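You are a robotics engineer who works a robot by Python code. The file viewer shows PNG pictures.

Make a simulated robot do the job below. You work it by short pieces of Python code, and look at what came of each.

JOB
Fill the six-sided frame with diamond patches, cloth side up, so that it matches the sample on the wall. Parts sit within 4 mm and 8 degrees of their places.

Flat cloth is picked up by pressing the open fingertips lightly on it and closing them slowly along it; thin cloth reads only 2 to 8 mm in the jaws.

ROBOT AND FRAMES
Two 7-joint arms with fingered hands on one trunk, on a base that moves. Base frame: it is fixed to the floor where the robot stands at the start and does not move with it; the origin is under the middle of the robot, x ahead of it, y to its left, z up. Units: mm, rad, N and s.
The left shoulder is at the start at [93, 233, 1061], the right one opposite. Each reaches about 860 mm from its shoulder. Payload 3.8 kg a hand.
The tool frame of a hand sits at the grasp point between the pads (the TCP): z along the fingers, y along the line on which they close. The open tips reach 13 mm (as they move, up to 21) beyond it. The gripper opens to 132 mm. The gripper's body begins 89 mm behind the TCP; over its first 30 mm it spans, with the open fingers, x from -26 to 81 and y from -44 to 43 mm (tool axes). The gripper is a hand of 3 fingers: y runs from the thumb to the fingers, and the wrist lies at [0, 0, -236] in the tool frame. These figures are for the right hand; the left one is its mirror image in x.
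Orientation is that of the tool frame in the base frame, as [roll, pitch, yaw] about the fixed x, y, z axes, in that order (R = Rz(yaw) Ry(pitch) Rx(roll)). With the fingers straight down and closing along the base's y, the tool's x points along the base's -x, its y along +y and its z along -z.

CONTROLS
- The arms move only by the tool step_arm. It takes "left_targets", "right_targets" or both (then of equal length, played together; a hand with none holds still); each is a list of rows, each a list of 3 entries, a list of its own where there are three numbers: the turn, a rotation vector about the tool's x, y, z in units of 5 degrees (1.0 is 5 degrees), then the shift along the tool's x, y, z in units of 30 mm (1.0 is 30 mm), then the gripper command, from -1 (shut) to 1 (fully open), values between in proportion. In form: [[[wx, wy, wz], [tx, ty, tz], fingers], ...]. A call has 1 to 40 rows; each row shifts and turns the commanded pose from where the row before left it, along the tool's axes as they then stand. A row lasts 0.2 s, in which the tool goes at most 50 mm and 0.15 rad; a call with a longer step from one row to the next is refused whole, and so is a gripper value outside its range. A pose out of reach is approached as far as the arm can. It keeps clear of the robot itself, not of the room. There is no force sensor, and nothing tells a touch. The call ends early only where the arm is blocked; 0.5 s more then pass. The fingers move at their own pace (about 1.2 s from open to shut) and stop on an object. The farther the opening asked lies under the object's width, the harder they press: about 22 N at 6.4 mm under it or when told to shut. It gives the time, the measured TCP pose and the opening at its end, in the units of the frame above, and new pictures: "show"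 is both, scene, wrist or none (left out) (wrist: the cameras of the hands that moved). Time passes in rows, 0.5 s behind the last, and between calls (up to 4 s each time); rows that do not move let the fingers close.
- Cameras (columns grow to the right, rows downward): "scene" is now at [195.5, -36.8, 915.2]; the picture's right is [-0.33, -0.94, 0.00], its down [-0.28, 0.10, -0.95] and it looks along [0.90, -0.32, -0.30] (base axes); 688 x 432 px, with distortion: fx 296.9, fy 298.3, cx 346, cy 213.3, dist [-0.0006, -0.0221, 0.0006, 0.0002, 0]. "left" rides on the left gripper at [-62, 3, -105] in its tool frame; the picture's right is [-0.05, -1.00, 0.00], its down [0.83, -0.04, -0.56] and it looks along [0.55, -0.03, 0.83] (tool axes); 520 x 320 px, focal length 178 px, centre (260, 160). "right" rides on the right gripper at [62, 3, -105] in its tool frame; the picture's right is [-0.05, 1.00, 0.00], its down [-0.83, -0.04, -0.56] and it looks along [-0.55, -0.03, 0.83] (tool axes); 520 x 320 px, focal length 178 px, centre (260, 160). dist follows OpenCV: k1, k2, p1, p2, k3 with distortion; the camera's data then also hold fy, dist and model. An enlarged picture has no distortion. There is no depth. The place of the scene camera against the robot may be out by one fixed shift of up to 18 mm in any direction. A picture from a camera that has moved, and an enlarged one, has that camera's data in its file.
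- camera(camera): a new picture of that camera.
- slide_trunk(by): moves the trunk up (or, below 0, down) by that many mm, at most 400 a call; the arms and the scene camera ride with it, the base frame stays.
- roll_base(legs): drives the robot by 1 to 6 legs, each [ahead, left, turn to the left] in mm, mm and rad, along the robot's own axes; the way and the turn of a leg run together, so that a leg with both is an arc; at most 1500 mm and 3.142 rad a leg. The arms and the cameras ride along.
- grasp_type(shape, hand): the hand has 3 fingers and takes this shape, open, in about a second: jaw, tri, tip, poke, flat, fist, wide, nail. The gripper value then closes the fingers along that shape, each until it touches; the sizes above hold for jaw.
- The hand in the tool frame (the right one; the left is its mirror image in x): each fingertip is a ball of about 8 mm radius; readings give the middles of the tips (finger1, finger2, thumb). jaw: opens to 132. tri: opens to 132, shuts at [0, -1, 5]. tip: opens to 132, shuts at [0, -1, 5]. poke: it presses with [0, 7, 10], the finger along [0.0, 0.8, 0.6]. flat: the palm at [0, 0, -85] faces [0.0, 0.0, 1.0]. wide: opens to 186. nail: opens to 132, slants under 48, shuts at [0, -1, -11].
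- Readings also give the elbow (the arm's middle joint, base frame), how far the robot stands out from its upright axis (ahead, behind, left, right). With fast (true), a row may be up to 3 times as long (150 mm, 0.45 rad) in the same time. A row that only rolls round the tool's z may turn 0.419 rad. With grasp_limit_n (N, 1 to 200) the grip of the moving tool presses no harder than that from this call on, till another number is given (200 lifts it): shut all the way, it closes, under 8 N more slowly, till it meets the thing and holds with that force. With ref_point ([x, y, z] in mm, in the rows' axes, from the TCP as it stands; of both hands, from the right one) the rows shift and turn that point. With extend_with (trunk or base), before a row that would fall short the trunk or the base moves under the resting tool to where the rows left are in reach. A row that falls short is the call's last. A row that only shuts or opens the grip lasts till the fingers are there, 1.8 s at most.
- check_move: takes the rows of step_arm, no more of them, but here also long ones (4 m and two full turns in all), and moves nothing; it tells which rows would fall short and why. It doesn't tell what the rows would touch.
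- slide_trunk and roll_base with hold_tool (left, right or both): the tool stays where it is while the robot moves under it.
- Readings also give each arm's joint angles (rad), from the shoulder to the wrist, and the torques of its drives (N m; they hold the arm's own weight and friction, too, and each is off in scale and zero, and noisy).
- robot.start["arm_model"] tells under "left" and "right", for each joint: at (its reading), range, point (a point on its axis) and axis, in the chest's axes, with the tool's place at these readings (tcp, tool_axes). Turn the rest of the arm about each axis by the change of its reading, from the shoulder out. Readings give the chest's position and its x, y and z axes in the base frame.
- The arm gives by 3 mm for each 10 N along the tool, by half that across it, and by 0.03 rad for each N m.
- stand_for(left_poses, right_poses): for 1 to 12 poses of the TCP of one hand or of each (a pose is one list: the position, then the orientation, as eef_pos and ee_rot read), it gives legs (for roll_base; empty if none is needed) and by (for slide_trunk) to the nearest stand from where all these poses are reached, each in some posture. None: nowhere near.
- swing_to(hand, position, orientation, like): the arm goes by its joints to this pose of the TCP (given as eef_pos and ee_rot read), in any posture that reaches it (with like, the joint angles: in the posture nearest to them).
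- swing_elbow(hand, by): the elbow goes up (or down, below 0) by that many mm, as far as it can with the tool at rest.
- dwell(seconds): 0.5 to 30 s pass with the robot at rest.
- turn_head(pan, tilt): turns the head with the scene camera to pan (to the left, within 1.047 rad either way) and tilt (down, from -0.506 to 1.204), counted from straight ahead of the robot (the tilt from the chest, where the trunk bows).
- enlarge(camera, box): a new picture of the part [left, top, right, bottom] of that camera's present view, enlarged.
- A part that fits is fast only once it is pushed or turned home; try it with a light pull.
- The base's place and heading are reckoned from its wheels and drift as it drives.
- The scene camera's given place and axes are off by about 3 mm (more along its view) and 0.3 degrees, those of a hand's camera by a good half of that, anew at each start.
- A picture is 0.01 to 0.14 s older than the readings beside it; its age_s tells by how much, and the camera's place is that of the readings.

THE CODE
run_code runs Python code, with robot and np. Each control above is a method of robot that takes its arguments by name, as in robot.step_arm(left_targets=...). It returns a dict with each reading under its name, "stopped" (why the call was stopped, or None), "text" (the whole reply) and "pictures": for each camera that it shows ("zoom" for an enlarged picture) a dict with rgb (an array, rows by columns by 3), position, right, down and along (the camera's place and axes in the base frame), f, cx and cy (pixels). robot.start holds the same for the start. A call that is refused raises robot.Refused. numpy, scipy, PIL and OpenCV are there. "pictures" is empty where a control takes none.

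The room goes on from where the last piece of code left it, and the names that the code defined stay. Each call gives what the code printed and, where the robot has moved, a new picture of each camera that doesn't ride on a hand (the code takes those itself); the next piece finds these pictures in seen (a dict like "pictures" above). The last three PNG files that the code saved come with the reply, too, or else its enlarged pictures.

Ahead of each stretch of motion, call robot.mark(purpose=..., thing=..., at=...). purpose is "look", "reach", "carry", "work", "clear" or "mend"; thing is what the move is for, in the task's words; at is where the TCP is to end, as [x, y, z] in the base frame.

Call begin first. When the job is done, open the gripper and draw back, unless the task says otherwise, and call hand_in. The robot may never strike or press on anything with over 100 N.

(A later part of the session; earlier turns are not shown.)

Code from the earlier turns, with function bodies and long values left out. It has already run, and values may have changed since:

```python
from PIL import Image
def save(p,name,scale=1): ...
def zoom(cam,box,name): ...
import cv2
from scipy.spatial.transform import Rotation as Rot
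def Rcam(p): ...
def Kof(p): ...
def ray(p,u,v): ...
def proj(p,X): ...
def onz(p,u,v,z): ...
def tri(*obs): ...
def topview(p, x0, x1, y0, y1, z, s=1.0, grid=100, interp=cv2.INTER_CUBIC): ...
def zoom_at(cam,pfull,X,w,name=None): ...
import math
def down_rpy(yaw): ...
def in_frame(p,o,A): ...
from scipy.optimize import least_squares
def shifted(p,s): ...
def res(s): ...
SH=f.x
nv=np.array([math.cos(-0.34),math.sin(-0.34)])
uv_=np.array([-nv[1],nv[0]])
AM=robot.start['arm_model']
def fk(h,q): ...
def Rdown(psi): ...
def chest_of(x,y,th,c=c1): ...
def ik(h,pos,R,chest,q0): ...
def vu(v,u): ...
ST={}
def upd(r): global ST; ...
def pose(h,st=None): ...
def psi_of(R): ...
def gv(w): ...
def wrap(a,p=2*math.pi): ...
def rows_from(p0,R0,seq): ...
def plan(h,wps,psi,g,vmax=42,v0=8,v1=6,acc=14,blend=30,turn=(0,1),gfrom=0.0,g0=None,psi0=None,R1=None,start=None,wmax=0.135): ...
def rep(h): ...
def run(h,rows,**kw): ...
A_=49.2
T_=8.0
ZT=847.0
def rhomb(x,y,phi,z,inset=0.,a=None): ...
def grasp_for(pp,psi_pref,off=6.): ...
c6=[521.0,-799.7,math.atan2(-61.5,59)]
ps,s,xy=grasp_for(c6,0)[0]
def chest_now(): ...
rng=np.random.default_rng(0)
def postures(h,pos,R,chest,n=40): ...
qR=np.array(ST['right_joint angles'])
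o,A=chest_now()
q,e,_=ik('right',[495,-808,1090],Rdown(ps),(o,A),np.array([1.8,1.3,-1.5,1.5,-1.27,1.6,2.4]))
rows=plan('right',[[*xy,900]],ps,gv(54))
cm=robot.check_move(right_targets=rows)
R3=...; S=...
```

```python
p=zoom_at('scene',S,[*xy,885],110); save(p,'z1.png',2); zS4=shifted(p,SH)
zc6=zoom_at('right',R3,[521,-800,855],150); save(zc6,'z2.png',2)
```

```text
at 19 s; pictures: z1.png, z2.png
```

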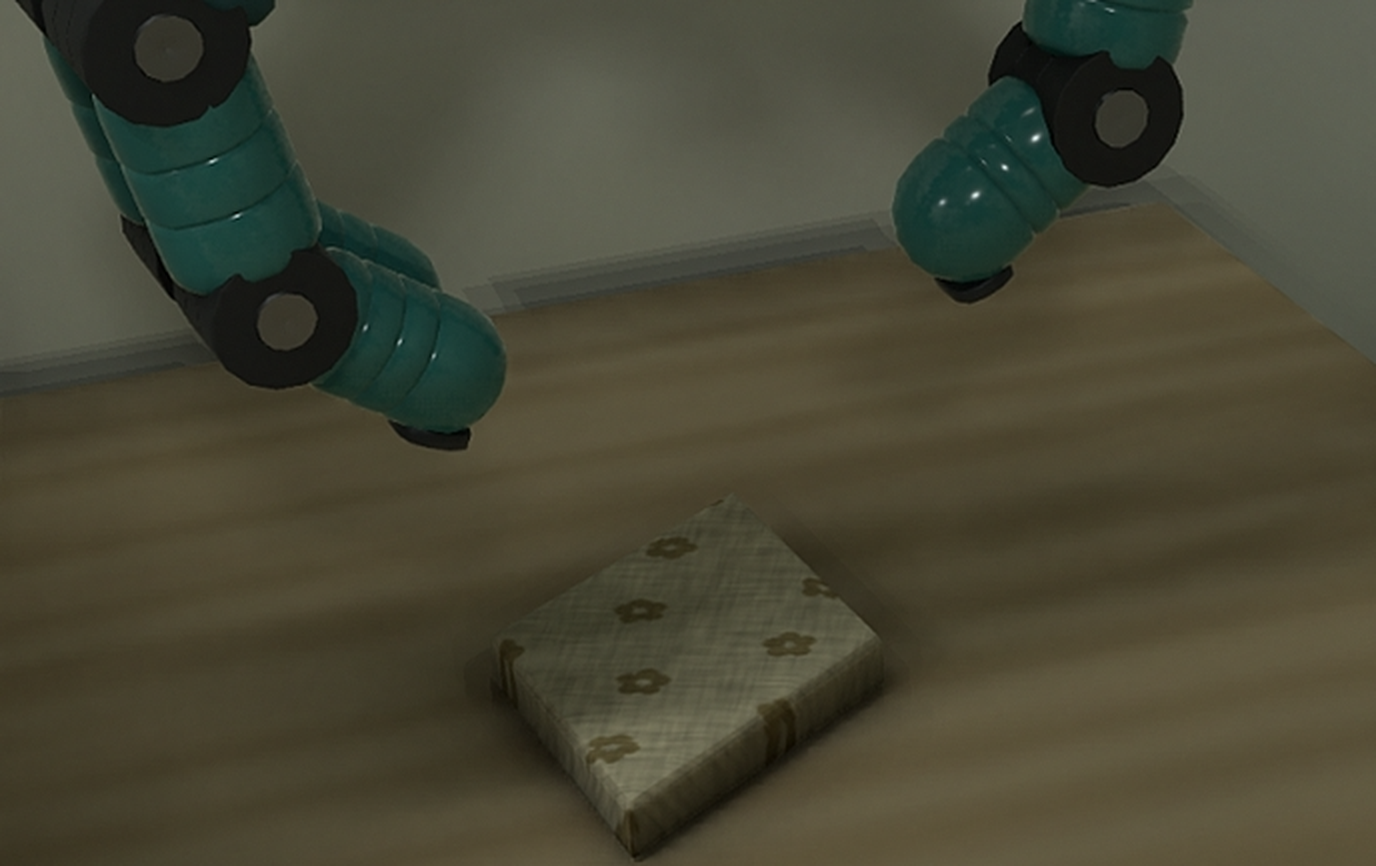

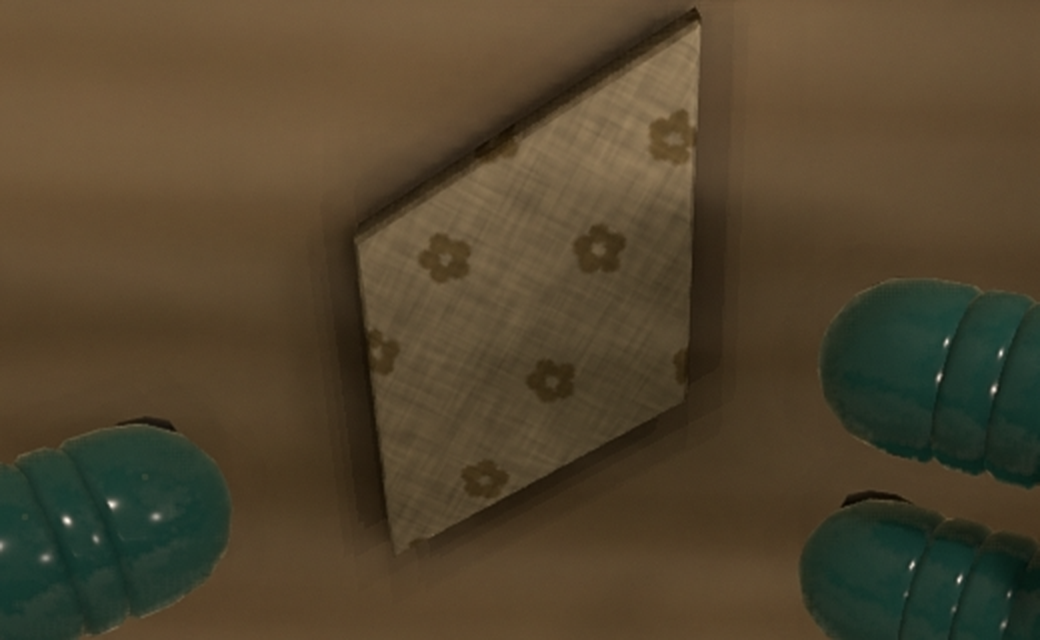

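```python
from scipy.spatial import ConvexHull
from scipy.ndimage import map_coordinates, gaussian_filter
pT,RT=pose('right')
for (u,v,z) in [(848/2,5/2,850),(745/2,250/2,847),(690/2,400/2,847)]:
    X=onz(R3,u,v,z); print(X.round(),(RT.T@(X-pT)).round())
def prism(x,y,phi,z0,a=None,t=None,ch=1.0):
    t=t or T_
    return np.vstack([rhomb(x,y,phi,z0,0,a),rhomb(x,y,phi,z0+t-ch,0,a),rhomb(x,y,phi,z0+t,ch,a)])
def samp(img,uv):
    return np.stack([map_coordinates(img[...,k],[uv[...,1]-.5,uv[...,0]-.5],order=1,mode='nearest') for k in range(3)],-1)
def prep(p):
    if '_s' not in p: p['_s']=gaussian_filter(np.log(p['rgb'].astype(float)+12),(0.8,0.8,0))
    return p['_s']
def finger_mask(p):
    if '_m' not in p:
        f=gaussian_filter(p['rgb'].astype(float),(1,1,0)); m=(f[...,1]>f[...,0]*1.25+3)&(f[...,1]>f[...,2]*0.85)
        m=cv2.morphologyEx(m.astype(np.uint8),cv2.MORPH_OPEN,np.ones((3,3),np.uint8))
        p['_m']=cv2.dilate(m,np.ones((11,11),np.uint8))>0
    return p['_m']
def edge_pts(p,a,b,rng_,n=24,lo=.08,hi=.92,avg=2):
    """strongest edge near the image segment a-b: points and strengths"""
    img=prep(p); H,W=img.shape[:2]; d=b-a; l=np.linalg.norm(d); d=d/l; nn=np.array([-d[1],d[0]])
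    out=[]; off=np.arange(-rng_-1,rng_+1.01,0.5); m=finger_mask(p)
    for t in np.linspace(lo,hi,n):
        c=a+t*l*d
        if not(3<c[0]<W-3 and 3<c[1]<H-3) or m[int(c[1]),int(c[0])]: continue
        g=c+off[:,None,None]*nn+np.arange(-avg,avg+1)[None,:,None]*d
        pr=samp(img,g).mean(1); gr=np.linalg.norm(pr[2:]-pr[:-2],axis=1); o=off[1:-1]
        i=int(np.argmax(gr[1:-1]))+1
        if gr[i]<gr[i-1] or gr[i]<gr[i+1]: continue
        den=gr[i-1]-2*gr[i]+gr[i+1]; dx=0.5*(gr[i-1]-gr[i+1])/den if den<0 else 0
        out.append((*(c+nn*(o[i]+0.5*dx)),gr[i]))
    return np.array(out).reshape(-1,3)
def fit_edges(model,x0,ranges=(8,4,2.5),minlen=25,prior=None,n=24):
    """model(x) -> list of (picture, 3D vertices, list of index pairs or None for the outline)"""
    x=np.array(x0,float)
    for rg in ranges:
        D=[]
        for j,(p,V,E) in enumerate(model(x)):
            uv=proj(p,V)
            if E is None:
                hv=ConvexHull(uv).vertices; E=list(zip(hv,np.roll(hv,-1)))
            for (i,k) in E:
                if np.linalg.norm(uv[i]-uv[k])<minlen or uv[i,0]<-9e3 or uv[k,0]<-9e3: continue
                e=edge_pts(p,uv[i],uv[k],rg,n=n)
                if len(e): D.append((j,i,k,e))
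        def f(x):
            M=model(x); UV=[proj(p,V) for p,V,E in M]; out=[]
            for j,i,k,e in D:
                a,b=UV[j][i],UV[j][k]; d=(b-a)/np.linalg.norm(b-a)
                out.append(((e[:,0]-a[0])*-d[1]+(e[:,1]-a[1])*d[0])*np.sqrt(np.clip(e[:,2]/0.1,0.05,1)))
            if prior: out.append(prior(x))
            return np.concatenate(out)
        s=least_squares(f,x,loss='soft_l1',f_scale=0.5,x_scale='jac'); x=s.x
    return x,D,float(np.median(np.abs(s.fun)))
def overlay(p,items,D=None,j=0,sc=2):
    im=cv2.resize(p['rgb'],None,fx=sc,fy=sc,interpolation=cv2.INTER_CUBIC)
    im=np.clip((im/255.)**0.7*255,0,255).astype(np.uint8)
    for V,col in items:
        uv=proj(p,V)*sc-.5
        cv2.polylines(im,[np.round(uv*16).astype(np.int32)],True,col,1,cv2.LINE_AA,4)
    if D:
        for jj,i,k,e in D:
            if jj==j:
                for q in e: cv2.circle(im,(int(q[0]*sc),int(q[1]*sc)),1,(255,255,0),-1)
    return im
x,D,e=fit_edges(lambda x:[(zc6,prism(*x,ZT),None)],c6,ranges=(14,8,4,2.5)); print(x,np.degrees(x[2]),e)
x2,D2,e=fit_edges(lambda x:[(p,prism(x[0],x[1],x[2],x[3],a=x[4]),None) for p in (zc6,a_c6)] if False else [(zc6,prism(x[0],x[1],x[2],ZT,a=x[3]),None)],[*x,A_],ranges=(4,2.5)); print(x2,e)
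Image.fromarray(overlay(zc6,[(rhomb(*x,ZT+7),(0,255,0)),(rhomb(*x,ZT),(0,128,255))],D)).save('t.png')
```

```text
[ 472. -669.  850.] [ 78. 113.  51.]
[ 554. -700.  847.] [-10. 107.  54.]
[ 650. -732.  847.] [-111.  103.   55.]
[ 523.04639951 -800.05723544   -0.8303991 ] -47.5783636925662 0.6774976460969597
[ 523.03814924 -800.0515724    -0.8303956    49.13292955] 0.6990944813332103
at 19 s; pictures: t.png
```

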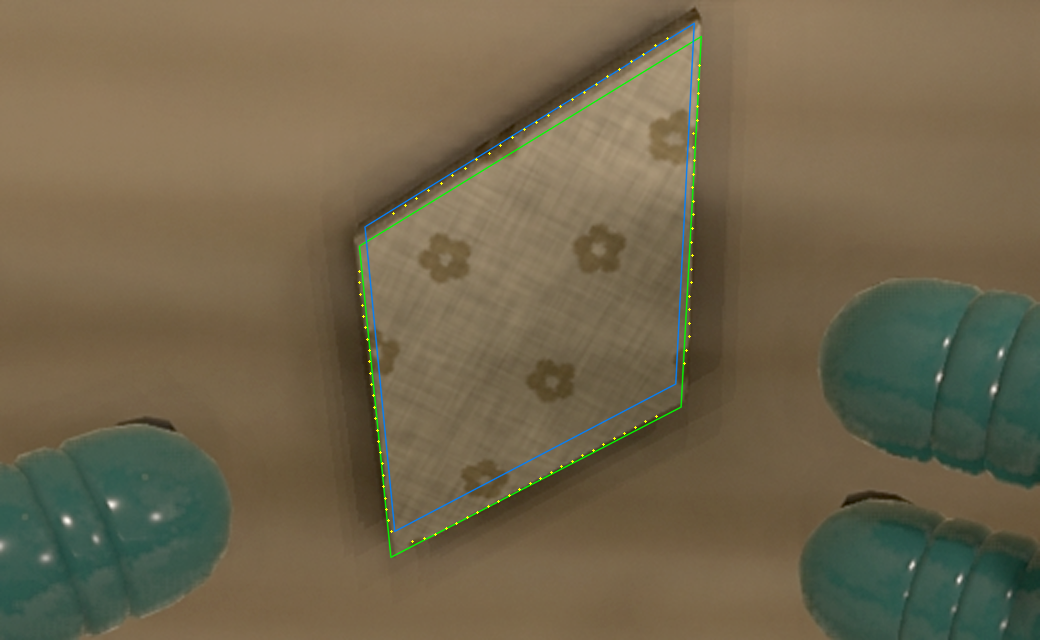

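```python
E4=[(0,1),(1,2),(2,3),(3,0)]
x,D,e=fit_edges(lambda x:[(zc6,rhomb(x[0],x[1],x[2],ZT+7,a=x[3]),E4)],[*x,A_],ranges=(8,4,2.5)); print(x,np.degrees(x[2]),e)
c6=list(x[:3]); ps,s,xy=grasp_for(c6,0)[0]; print(np.degrees(ps),xy)
upd(robot.grasp_type(shape='jaw',hand='right')); rep('right')
rows=plan('right',[[*xy,882]],ps,gv(56),vmax=5,v0=3,v1=3)
run('right',rows)
R4=robot.camera(camera='right')['pictures']['right']
zc6b=zoom_at('right',R4,[*c6[:2],855],180); save(zc6b,'z2.png',2)
p=zoom_at('scene',S,[*xy,870],110); save(p,'z1.png',2); zS5=shifted(p,SH)
x,D,e=fit_edges(lambda x:[(zc6b,rhomb(x[0],x[1],x[2],ZT+7,a=x[3]),E4)],[*c6,A_],ranges=(14,8,4,2.5)); print(x,np.degrees(x[2]),e)
```

```text
[ 522.06015342 -799.68928876   -0.81271165   50.16618749] -46.56494762686992 0.17356233855092285
-16.564947626869923 [ 516.30917038 -797.97867657]
right t 19.5 [ 514.7 -799.8  901.5] psi -16.13 tilt [-0.21 -0.18] w 126.0 tips [[12.4, 72.7, 4.8], [-11.9, 73.1, 4.8], [-0.1, -75.2, 3.2]] q [1.489, 1.194, -1.543, 1.478, -1.435, 1.267, 2.428] elbow [258.5, -929.1, 1223.1] chest [-14.6, -465.5, 1184.5]
right t 21.0 [ 518.  -798.4  882.1] psi -16.65 tilt [ 0.14 -0.04] w 65.5 tips [[11.6, 37.9, 5.8], [-12.0, 37.9, 5.8], [-0.4, -44.4, 3.6]] q [1.459, 1.164, -1.548, 1.449, -1.445, 1.237, 2.428] elbow [261.3, -924.4, 1212.7] chest [-14.6, -465.5, 1184.5]
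[ 523.48827765 -801.53551562   -0.80992726   50.33505238] -46.40541376531797 0.2517716105228551
at 21 s; pictures: scene, z2.png, z1.png
```

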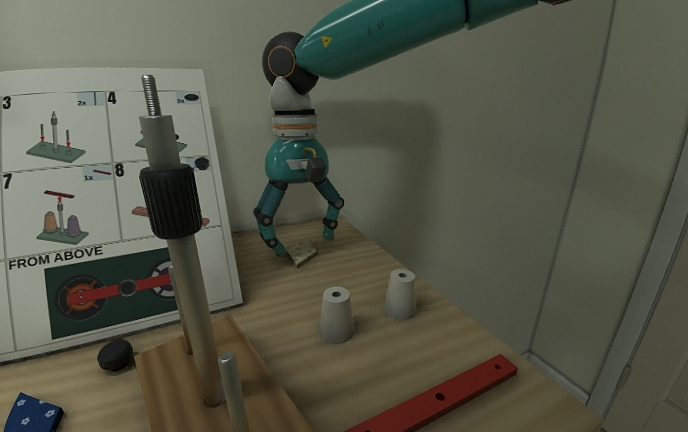

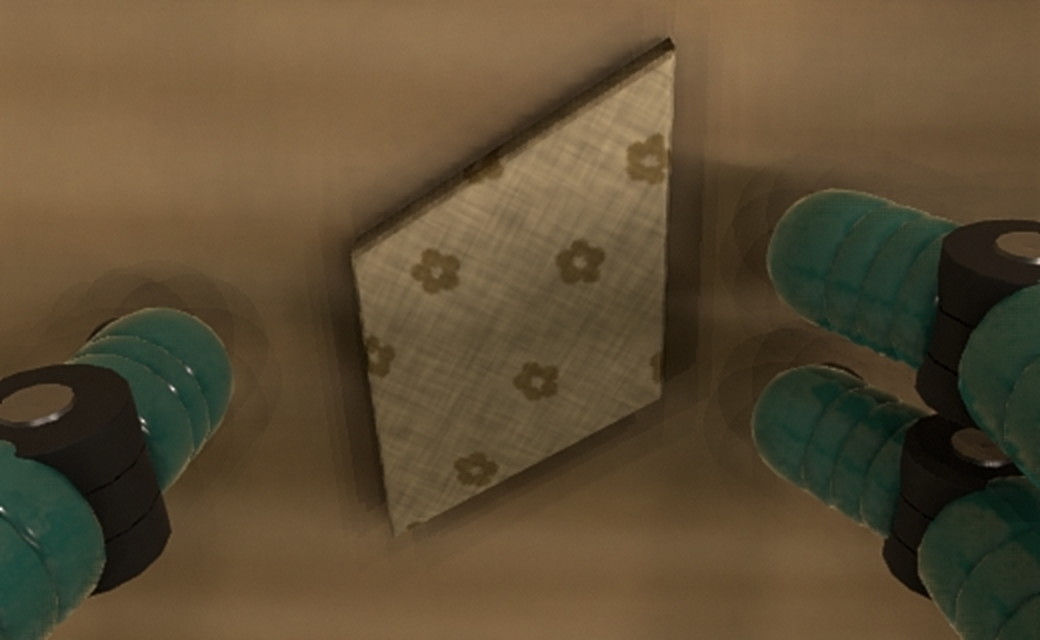

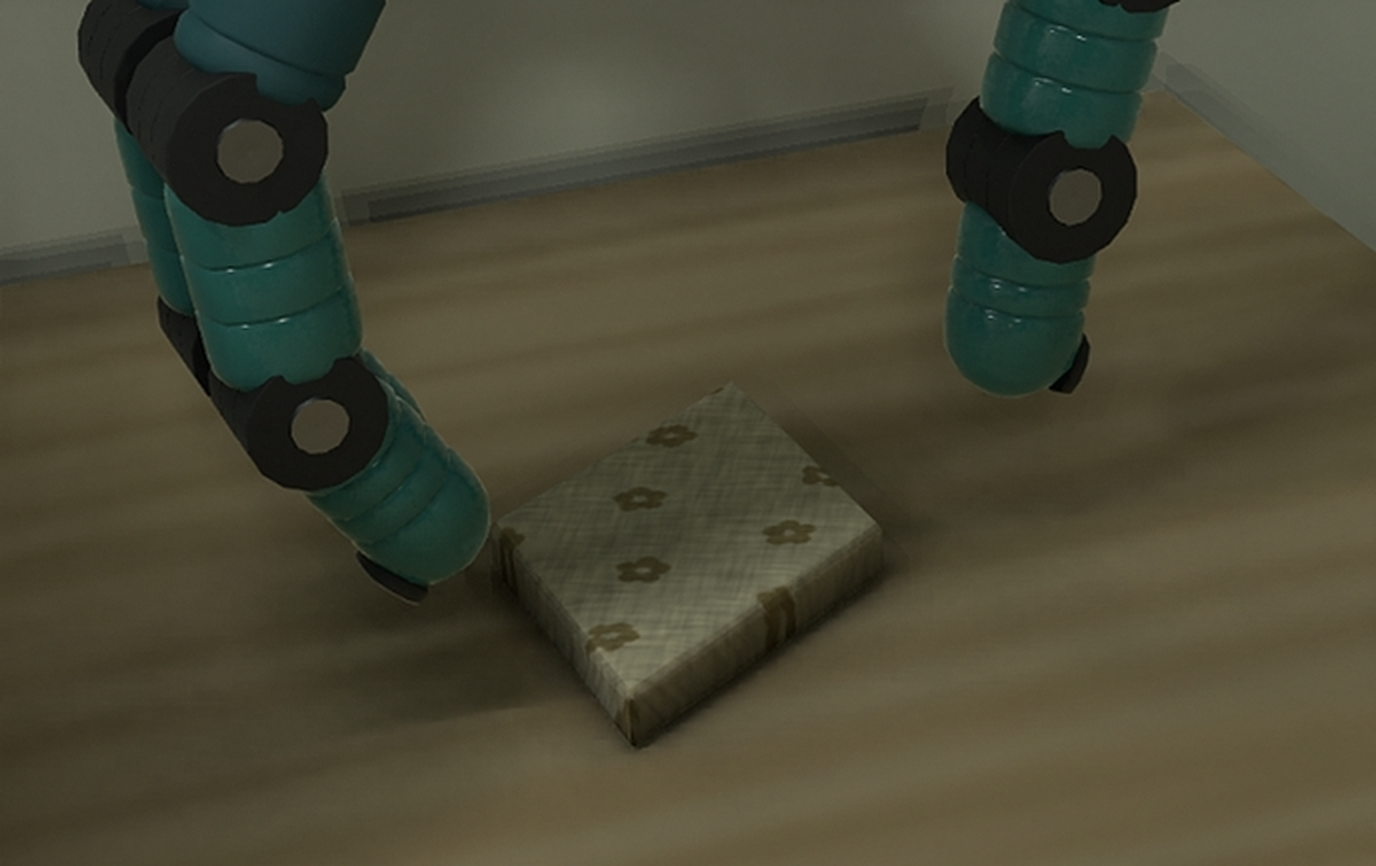

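```python
r=robot.camera(camera='right'); print(r.keys()); print(r['text'])
cm=robot.check_move(right_targets=[[[0,0,0],[0,0,0],gv(56)]]); print(cm['text']); print(cm.keys())
```

```text
dict_keys(['stopped', 'text', 'taken', 'pictures'])
taken
every row is in reach
right fingertips at the last pose, as now bent (base frame): [[516.0, -759.0, 875.0], [539.0, -766.0, 875.0], [505.0, -837.0, 877.0]]
dict_keys(['stopped', 'text', 'every row is in reach', 'right fingertips at the last pose, as now bent (base frame)', 'pictures'])
at 21 s; pictures: scene
```

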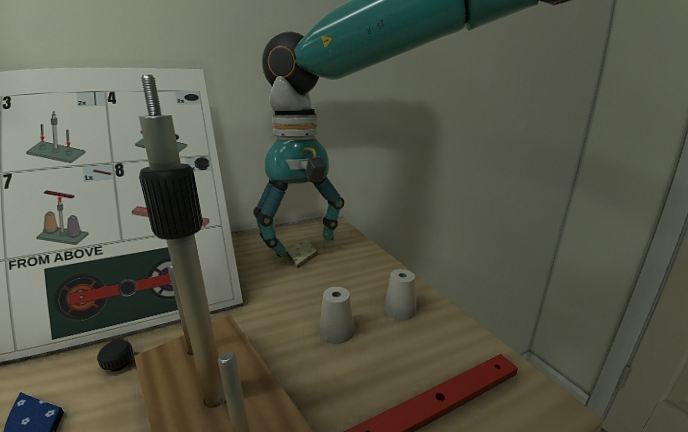

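```python
upd(robot.dwell(seconds=0.5)); rep('right')
R4=robot.camera(camera='right')['pictures']['right']
zc6b=zoom_at('right',R4,[*c6[:2],855],180)
x,D,e=fit_edges(lambda x:[(zc6b,rhomb(x[0],x[1],x[2],ZT+7,a=x[3]),E4)],[*c6,A_],ranges=(14,8,4,2.5)); print(x,np.degrees(x[2]),e)
p=zoom_at('scene',S,[*xy,870],110); zS5=shifted(p,SH)
pT,RT=pose('right'); tips=[pT+RT@np.array(t) for t in ST['right_fingertips']]
def circ(c,r,ax): 
    t=np.linspace(0,2*np.pi,30); return c+r*(np.cos(t)[:,None]*ax[0]+np.sin(t)[:,None]*ax[1])
def ballc(p,c,r=8):
    d=c-p['position']; d/=np.linalg.norm(d); e1=np.cross(d,[0,0,1]); e1/=np.linalg.norm(e1); return circ(c,r,(e1,np.cross(d,e1)))
Image.fromarray(overlay(zS5,[(ballc(zS5,t),(255,0,0)) for t in tips]+[(rhomb(*x[:3],ZT+7,a=x[3]),(0,255,0)),(rhomb(*x[:3],ZT,a=x[3]),(0,128,255))])).save('t.png')
Image.fromarray(overlay(zc6b,[(ballc(zc6b,t),(255,0,0)) for t in tips]+[(rhomb(*x[:3],ZT+7,a=x[3]),(0,255,0)),(rhomb(*x[:3],ZT,a=x[3]),(0,128,255))])).save('t2.png')
```

```text
right t 21.6 [ 518.  -798.2  882.1] psi -16.65 tilt [ 0.14 -0.04] w 54.1 tips [[12.2, 34.8, 5.3], [-12.5, 34.4, 5.0], [-0.4, -36.4, 4.1]] q [1.459, 1.164, -1.548, 1.449, -1.445, 1.237, 2.428] elbow [261.3, -924.4, 1212.7] chest [-14.6, -465.5, 1184.5]
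[ 523.52985124 -801.46961475   -0.80946877   50.35563803] -46.37914406361687 0.2505464242413007
at 22 s; pictures: scene, t.png, t2.png
```

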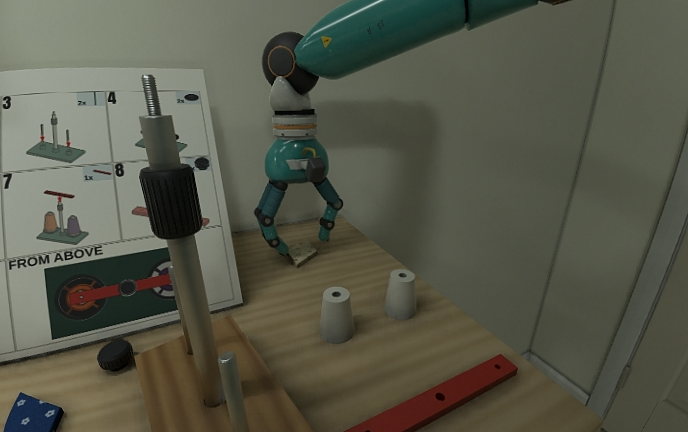

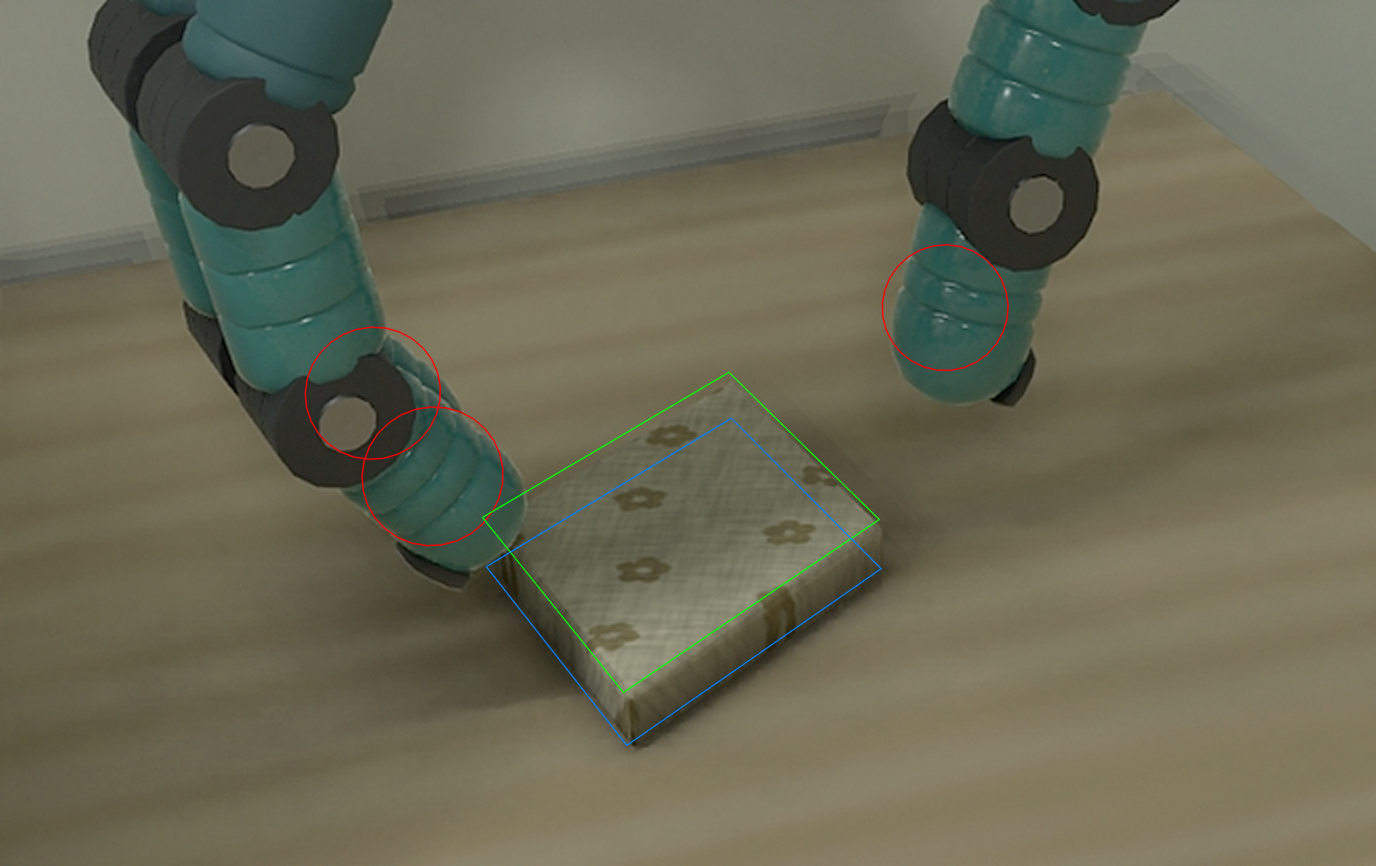

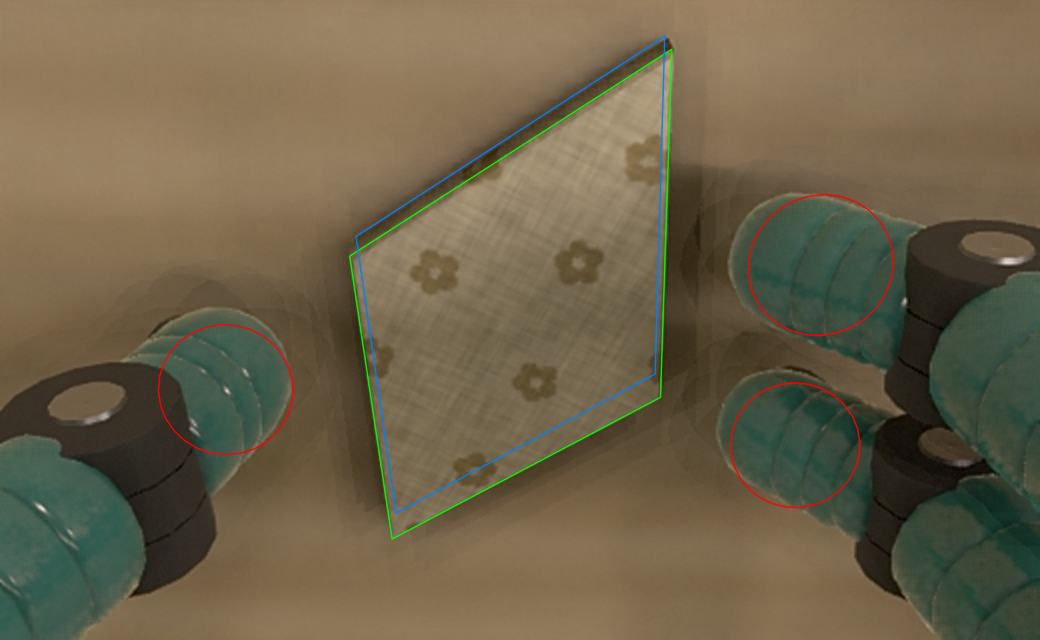

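```python
def circle_pts(p,c,rad,a0,a1,rng_=8,n=25):
    img=prep(p); out=[]
    for t in np.radians(np.linspace(a0,a1,n)):
        d=np.array([math.cos(t),math.sin(t)]); off=np.arange(-rng_,rng_+.01,.5)
        pr=samp(img,c+(rad+off)[:,None]*d); ch=pr[:,0]-pr[:,1]; gr=(ch[2:]-ch[:-2])+0.3*np.abs((pr[2:]-pr[:-2]).mean(1)); i=int(np.argmax(gr))
        out.append(c+(rad+off[1:-1][i])*d)
    return np.array(out)
Bs=[(zc6b,0,circle_pts(zc6b,np.array([802,262])/2,36,110,270,5)),(zc6b,1,circle_pts(zc6b,np.array([783,435])/2,33,110,260,5)),(zc6b,2,circle_pts(zc6b,np.array([222,376])/2,34,-100,30,5)),
    (zS5,2,circle_pts(zS5,np.array([960,337])/2,34,75,200,5)),(zS5,0,circle_pts(zS5,np.array([455,503])/2,36,-40,5,5,10)),(zS5,0,circle_pts(zS5,np.array([455,503])/2,36,50,72,5,8))]
def ballres(p,c,r,pts):
    d=c-p['position']; D=np.linalg.norm(d); d=d/D
    return np.array([(math.acos(min(1,ray(p,*q)@d))-math.asin(r/D))*D for q in pts])
# scene: hand-picked corners of the patch (shoulder of the chamfer, and bottom)
sc_pts=[((730,383),0,'top'),((881,527),3,'mid'),((881,571),3,'bot'),((636,749),2,'bot'),((630,707),2,'mid')]
Dw=[d for d in D]
def unpack(x): return shifted(zc6b,x[0:3]),shifted(zS5,x[3:6]),x[6:12],x[12],x[13:22].reshape(3,3)
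def f(x):
    w,s_,pp,rb,dt=unpack(x); out=[]
    for p,i,pts in Bs: out.append(ballres(w if p is zc6b else s_,tips[i]+dt[i],rb,pts)/0.3)
    V={'mid':rhomb(*pp[:3],pp[3]+pp[5]-1,a=pp[4]),'bot':rhomb(*pp[:3],pp[3],a=pp[4]),'top':rhomb(*pp[:3],pp[3]+pp[5],1.0,a=pp[4])}
    uv=proj(w,V['mid'])
    for j,i,k,e in Dw:
        a,b=uv[i],uv[k]; d=(b-a)/np.linalg.norm(b-a); out.append(((e[:,0]-a[0])*-d[1]+(e[:,1]-a[1])*d[0])/1.0)
    for q,i,n in sc_pts: out.append((proj(s_,V[n][i])[0]-np.array(q)/2)/0.7)
    out+= [x[0:3]/2.0,x[3:6]/4.0,dt.ravel()/0.35]
    return np.concatenate(out)
s_=least_squares(f,np.r_[np.zeros(6),x[:3],ZT,50,8,8.3,np.zeros(9)],loss='soft_l1')
sd=np.sqrt(np.diag(np.linalg.inv(s_.jac.T@s_.jac)))
print(s_.x.round(2)); print(sd.round(2)); print('cam shift in tool',RT.T@s_.x[:3], 'tips z',[t[2] for t in tips])
w,sc_,pp,rb,dt=unpack(s_.x)
ims=[]
for p,q in((zc6b,w),(zS5,sc_)):
    im=overlay(q,[(ballc(q,t+d_,rb),(255,0,0)) for t,d_ in zip(tips,dt)]+[(rhomb(*pp[:3],pp[3]+pp[5]-1,a=pp[4]),(0,255,0)),(rhomb(*pp[:3],pp[3],a=pp[4]),(0,128,255))])
    for p2,i,pts in Bs:
        if p2 is p:
            for z in pts: cv2.circle(im,(int(z[0]*2),int(z[1]*2)),1,(255,255,0),-1)
    ims.append(im)
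Image.fromarray(ims[0]).save('t.png'); Image.fromarray(ims[1]).save('t2.png')
```

```text
[ 7.7000e-01  8.7000e-01  2.7300e+00 -7.5000e-01  2.5000e+00  5.4000e+00
  5.2431e+02 -8.0060e+02 -8.1000e-01  8.5071e+02  5.0330e+01  7.0000e+00
  7.9800e+00  6.9000e-01 -8.5000e-01  2.0000e-02 -1.5000e-01  4.0000e-02
 -1.3000e-01 -2.3000e-01  3.3000e-01  2.0000e-02]
[0.54 0.32 0.83 2.45 1.79 1.45 0.38 0.33 0.   0.4  0.39 0.34 0.11 0.36
 0.35 0.27 0.33 0.32 0.36 0.34 0.46 0.27]
cam shift in tool [-0.48405405  1.06105843 -2.72252366] tips z [np.float64(876.8902420567453), np.float64(877.1892039881939), np.float64(877.9056412948481)]
at 22 s; pictures: t.png, t2.png
```

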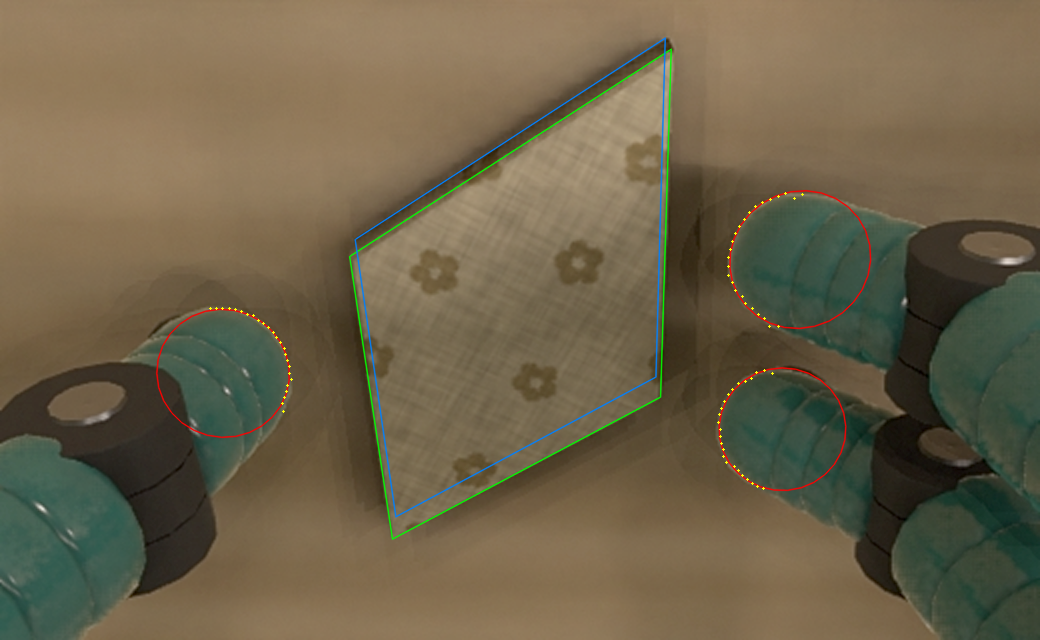

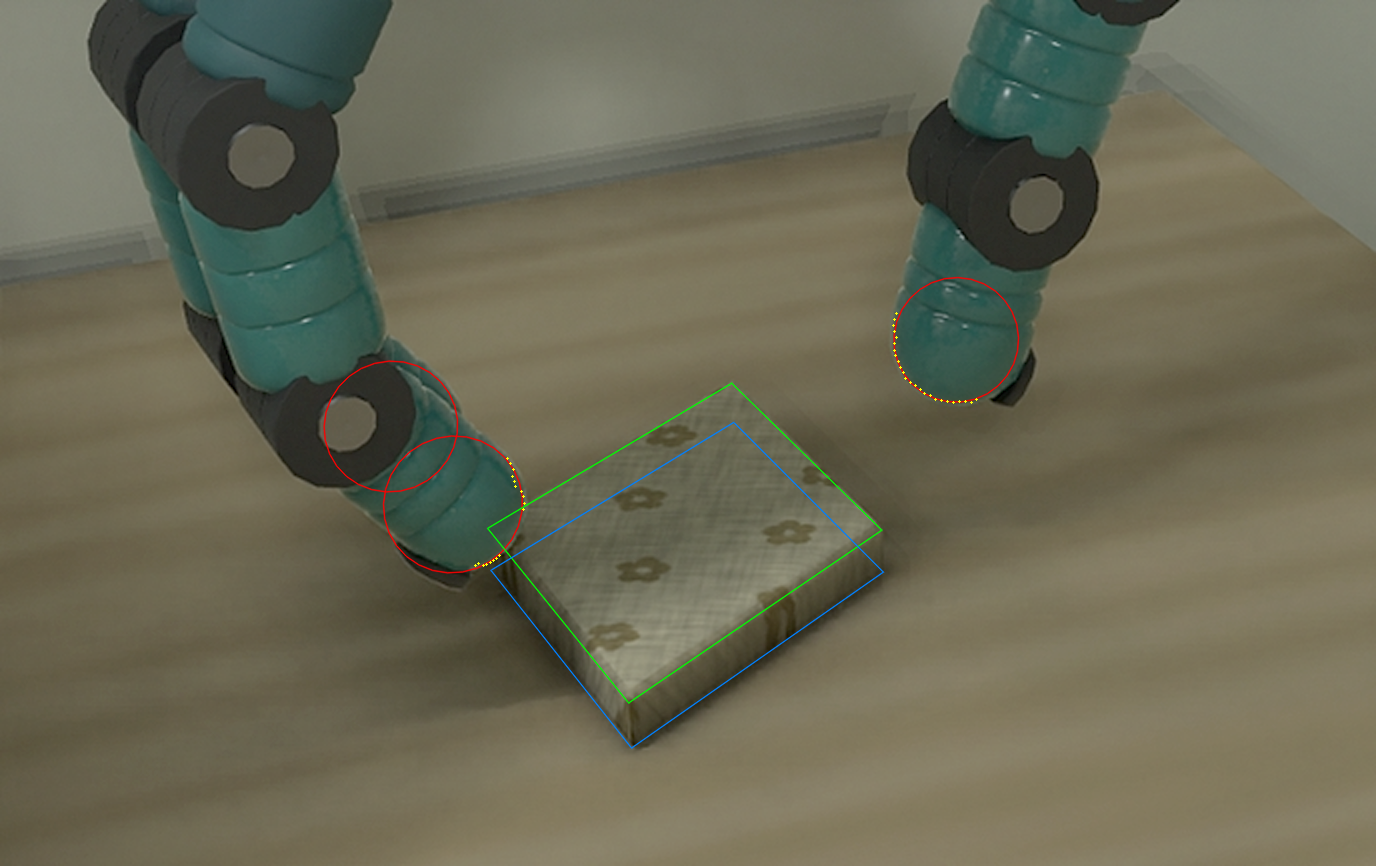

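```python
ZT=850.6; T_=7.2; A_=50.2
CS={'right':np.array([-0.48,1.06,-2.72]),'left':np.zeros(3)}
def cam(h):
    p=robot.camera(camera=h)['pictures'][h]; return shifted(p,pose(h)[1]@CS[h])
def wz(h,full,X,w):
    return shifted(zoom_at(h,full,X,w),pose(h)[1]@CS[h])
TILT=math.radians(-2)
def Rg(psi): return Rdown(psi)@Rot.from_rotvec([TILT,0,0]).as_matrix()
def grasp_pose(pp,psi_pref):
    ps,s,xy=grasp_for(pp,psi_pref)[0]
    return ps,s,xy+0.7*np.array([-math.sin(ps),math.cos(ps)])
c6=list(pp[:3]); ps,s,xy=grasp_pose(c6,0)
rows=plan('right',[[xy[0],xy[1],872],[*xy,ZT+13.9]],ps,gv(56),vmax=7,v0=4,v1=2,acc=3,blend=3,turn=(0,.6),R1=Rg(ps)); print(len(rows))
run('right',rows)
F=cam('right'); z=wz('right',F,[*c6[:2],856],200)
x,D,e=fit_edges(lambda x:[(z,rhomb(x[0],x[1],x[2],x[3]+T_-1),E4)],[*c6,ZT],ranges=(14,8,4,2.5)); print(x,np.degrees(x[2]),e)
pT,RT=pose('right'); print('patch in tool',RT.T@(np.r_[x[:2],x[3]]-pT),np.degrees(x[2]-psi_of(RT)),'height',pT[2]-x[3])
Image.fromarray(overlay(z,[(rhomb(*x[:3],x[3]+T_-1),(0,255,0))],D)).save('t.png')
p=zoom_at('scene',S,[*xy,860],110); save(p,'z1.png',2)
```

```text
4
right t 22.7 [ 517.1 -797.7  864.5] psi -16.19 tilt [ 1.79 -0.34] w 56.0 tips [[11.7, 36.0, 5.3], [-11.8, 35.9, 5.0], [-0.8, -36.0, 4.3]] q [1.419, 1.157, -1.541, 1.429, -1.436, 1.192, 2.393] elbow [261.9, -929.6, 1203.4] chest [-14.8, -465.4, 1184.6]
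code21:51: RuntimeWarning: invalid value encountered in divide
  a,b=UV[j][i],UV[j][k]; d=(b-a)/np.linalg.norm(b-a)
[ 5.24438520e+02 -7.97517048e+02 -8.08320390e-01  8.51345361e+02] -46.313346818020996 0.34900433948798293
patch in tool [-7.03586015  1.80605021 13.1972241 ] -30.121980445923352 height 13.15463862303136
at 23 s; pictures: scene, t.png, z1.png
```

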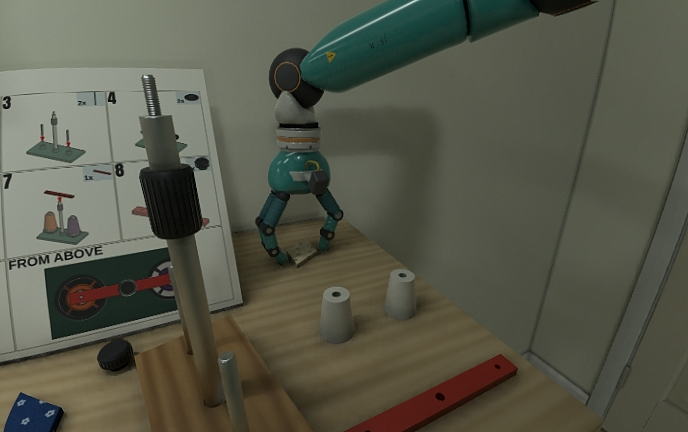

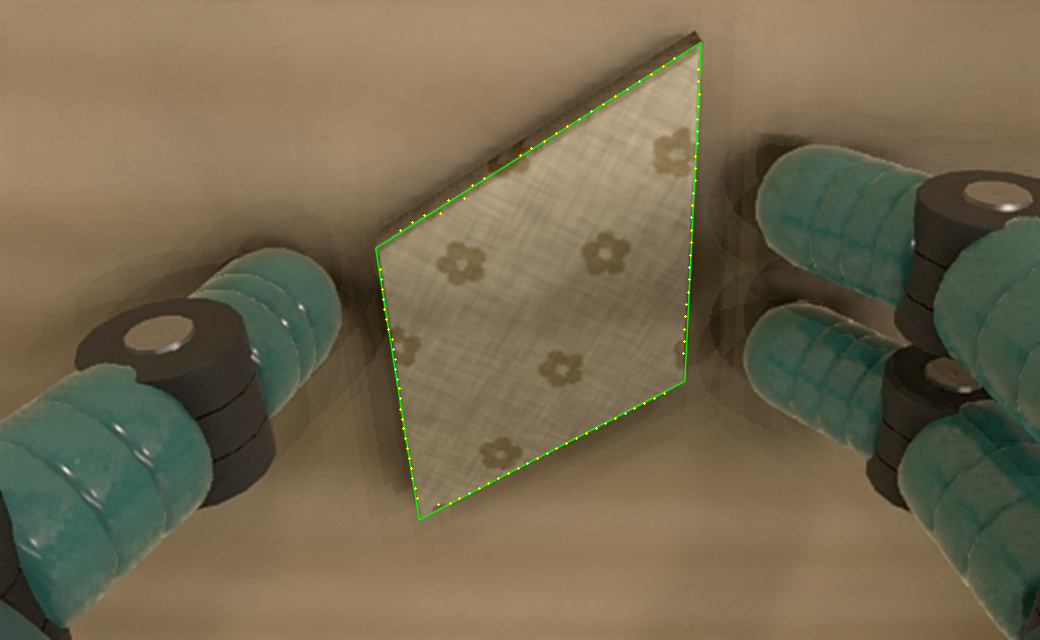

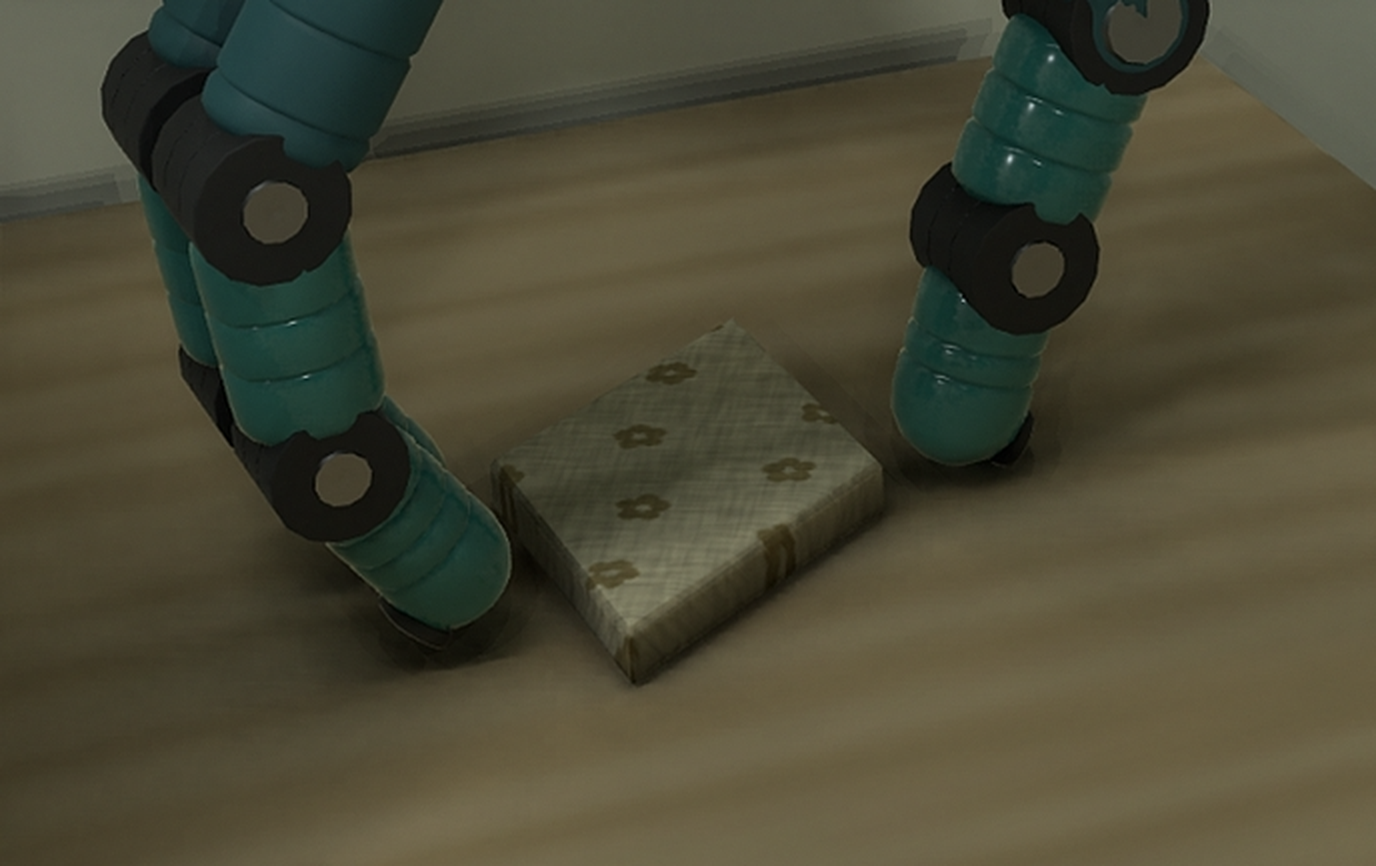

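```python
MOUNT={}
for h in('left','right'):
    p0,R0=pose(h,robot.start); c=robot.start['pictures'][h]
    MOUNT[h]=(R0.T@(c['position']-p0),R0.T@Rcam(c).T); print(h,MOUNT[h][0].round(2),MOUNT[h][1].T.round(4).tolist())
def tcp_of(h,p,raw=False):
    t,Rm=MOUNT[h]; R=Rcam(p).T@Rm.T; U,_,Vt=np.linalg.svd(R); R=U@Vt
    return p['position']-R@(t+(0 if raw else CS[h])),R
print(tcp_of('right',z)[0],pose('right')[0],tcp_of('right',R4,True)[0])
robot.mark(purpose='reach',thing='far cream diamond patch',at=[517,-798,864])
run('right',[[[0,0,0],[0,0,0],-1]],grasp_limit_n=6)
robot.mark(purpose='carry',thing='far cream diamond patch',at=[517,-798,890])
pT,RT=pose('right')
run('right',rows_from(pT,RT,[(pT+[0,0,d],RT,-1) for d in(4,12,22)]))
F=cam('right'); z=wz('right',F,pose('right')[0]+[6,0,-8],200)
pT,RT=tcp_of('right',z)
x,D,e=fit_edges(lambda x:[(z,rhomb(x[0],x[1],x[2],x[3]+T_-1),E4)],[pT[0]+7,pT[1]-2,c6[2],pT[2]-13.3],ranges=(14,8,4,2.5)); print(x,np.degrees(x[2]),e)
print('patch in tool',RT.T@(np.r_[x[:2],x[3]]-pT),np.degrees(x[2]-psi_of(RT)),'height',pT[2]-x[3])
Image.fromarray(overlay(z,[(rhomb(*x[:3],x[3]+T_-1),(0,255,0))],D)).save('t.png')
p=zoom_at('scene',S,[*xy,875],110); save(p,'z1.png',2)
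```

```text
left [ -61.79    2.27 -105.83] [[-0.0522, -0.9986, 0.001], [0.8309, -0.0441, -0.5548], [0.554, -0.0282, 0.8321]]
right [  60.59    4.47 -104.82] [[-0.0514, 0.9987, -0.0014], [-0.8321, -0.0436, -0.5528], [-0.5522, -0.0272, 0.8333]]
[ 516.38457425 -797.41234807  865.76553337] [ 517.1 -797.7  864.5] [ 515.12941986 -800.51259273  882.24118806]
right t 24.2 [ 517.3 -798.3  863.5] psi -16.19 tilt [ 1.55 -0.33] w 37.5 tips [[12.0, 25.0, 4.8], [-11.5, 24.6, 4.5], [-0.6, -28.5, 4.1]] q [1.421, 1.157, -1.541, 1.429, -1.44, 1.194, 2.395] elbow [260.7, -926.0, 1201.9] chest [-14.7, -465.5, 1184.5]
right t 25.3 [ 517.2 -797.7  886.9] psi -16.08 tilt [ 1.73 -0.32] w 23.8 tips [[12.8, 18.0, 5.5], [-11.4, 18.1, 5.5], [0.1, -21.2, 3.0]] q [1.45, 1.183, -1.527, 1.454, -1.422, 1.23, 2.396] elbow [258.3, -929.2, 1213.2] chest [-14.6, -465.4, 1184.5]
[ 5.30397152e+02 -8.01586894e+02 -8.20821266e-01  8.59095061e+02] -47.02959428704113 0.5713660491074148
patch in tool [-14.12523047   0.1543575   29.0059019 ] -30.955950559648333 height 28.9696787310055
at 26 s; pictures: scene, t.png, z1.png
```

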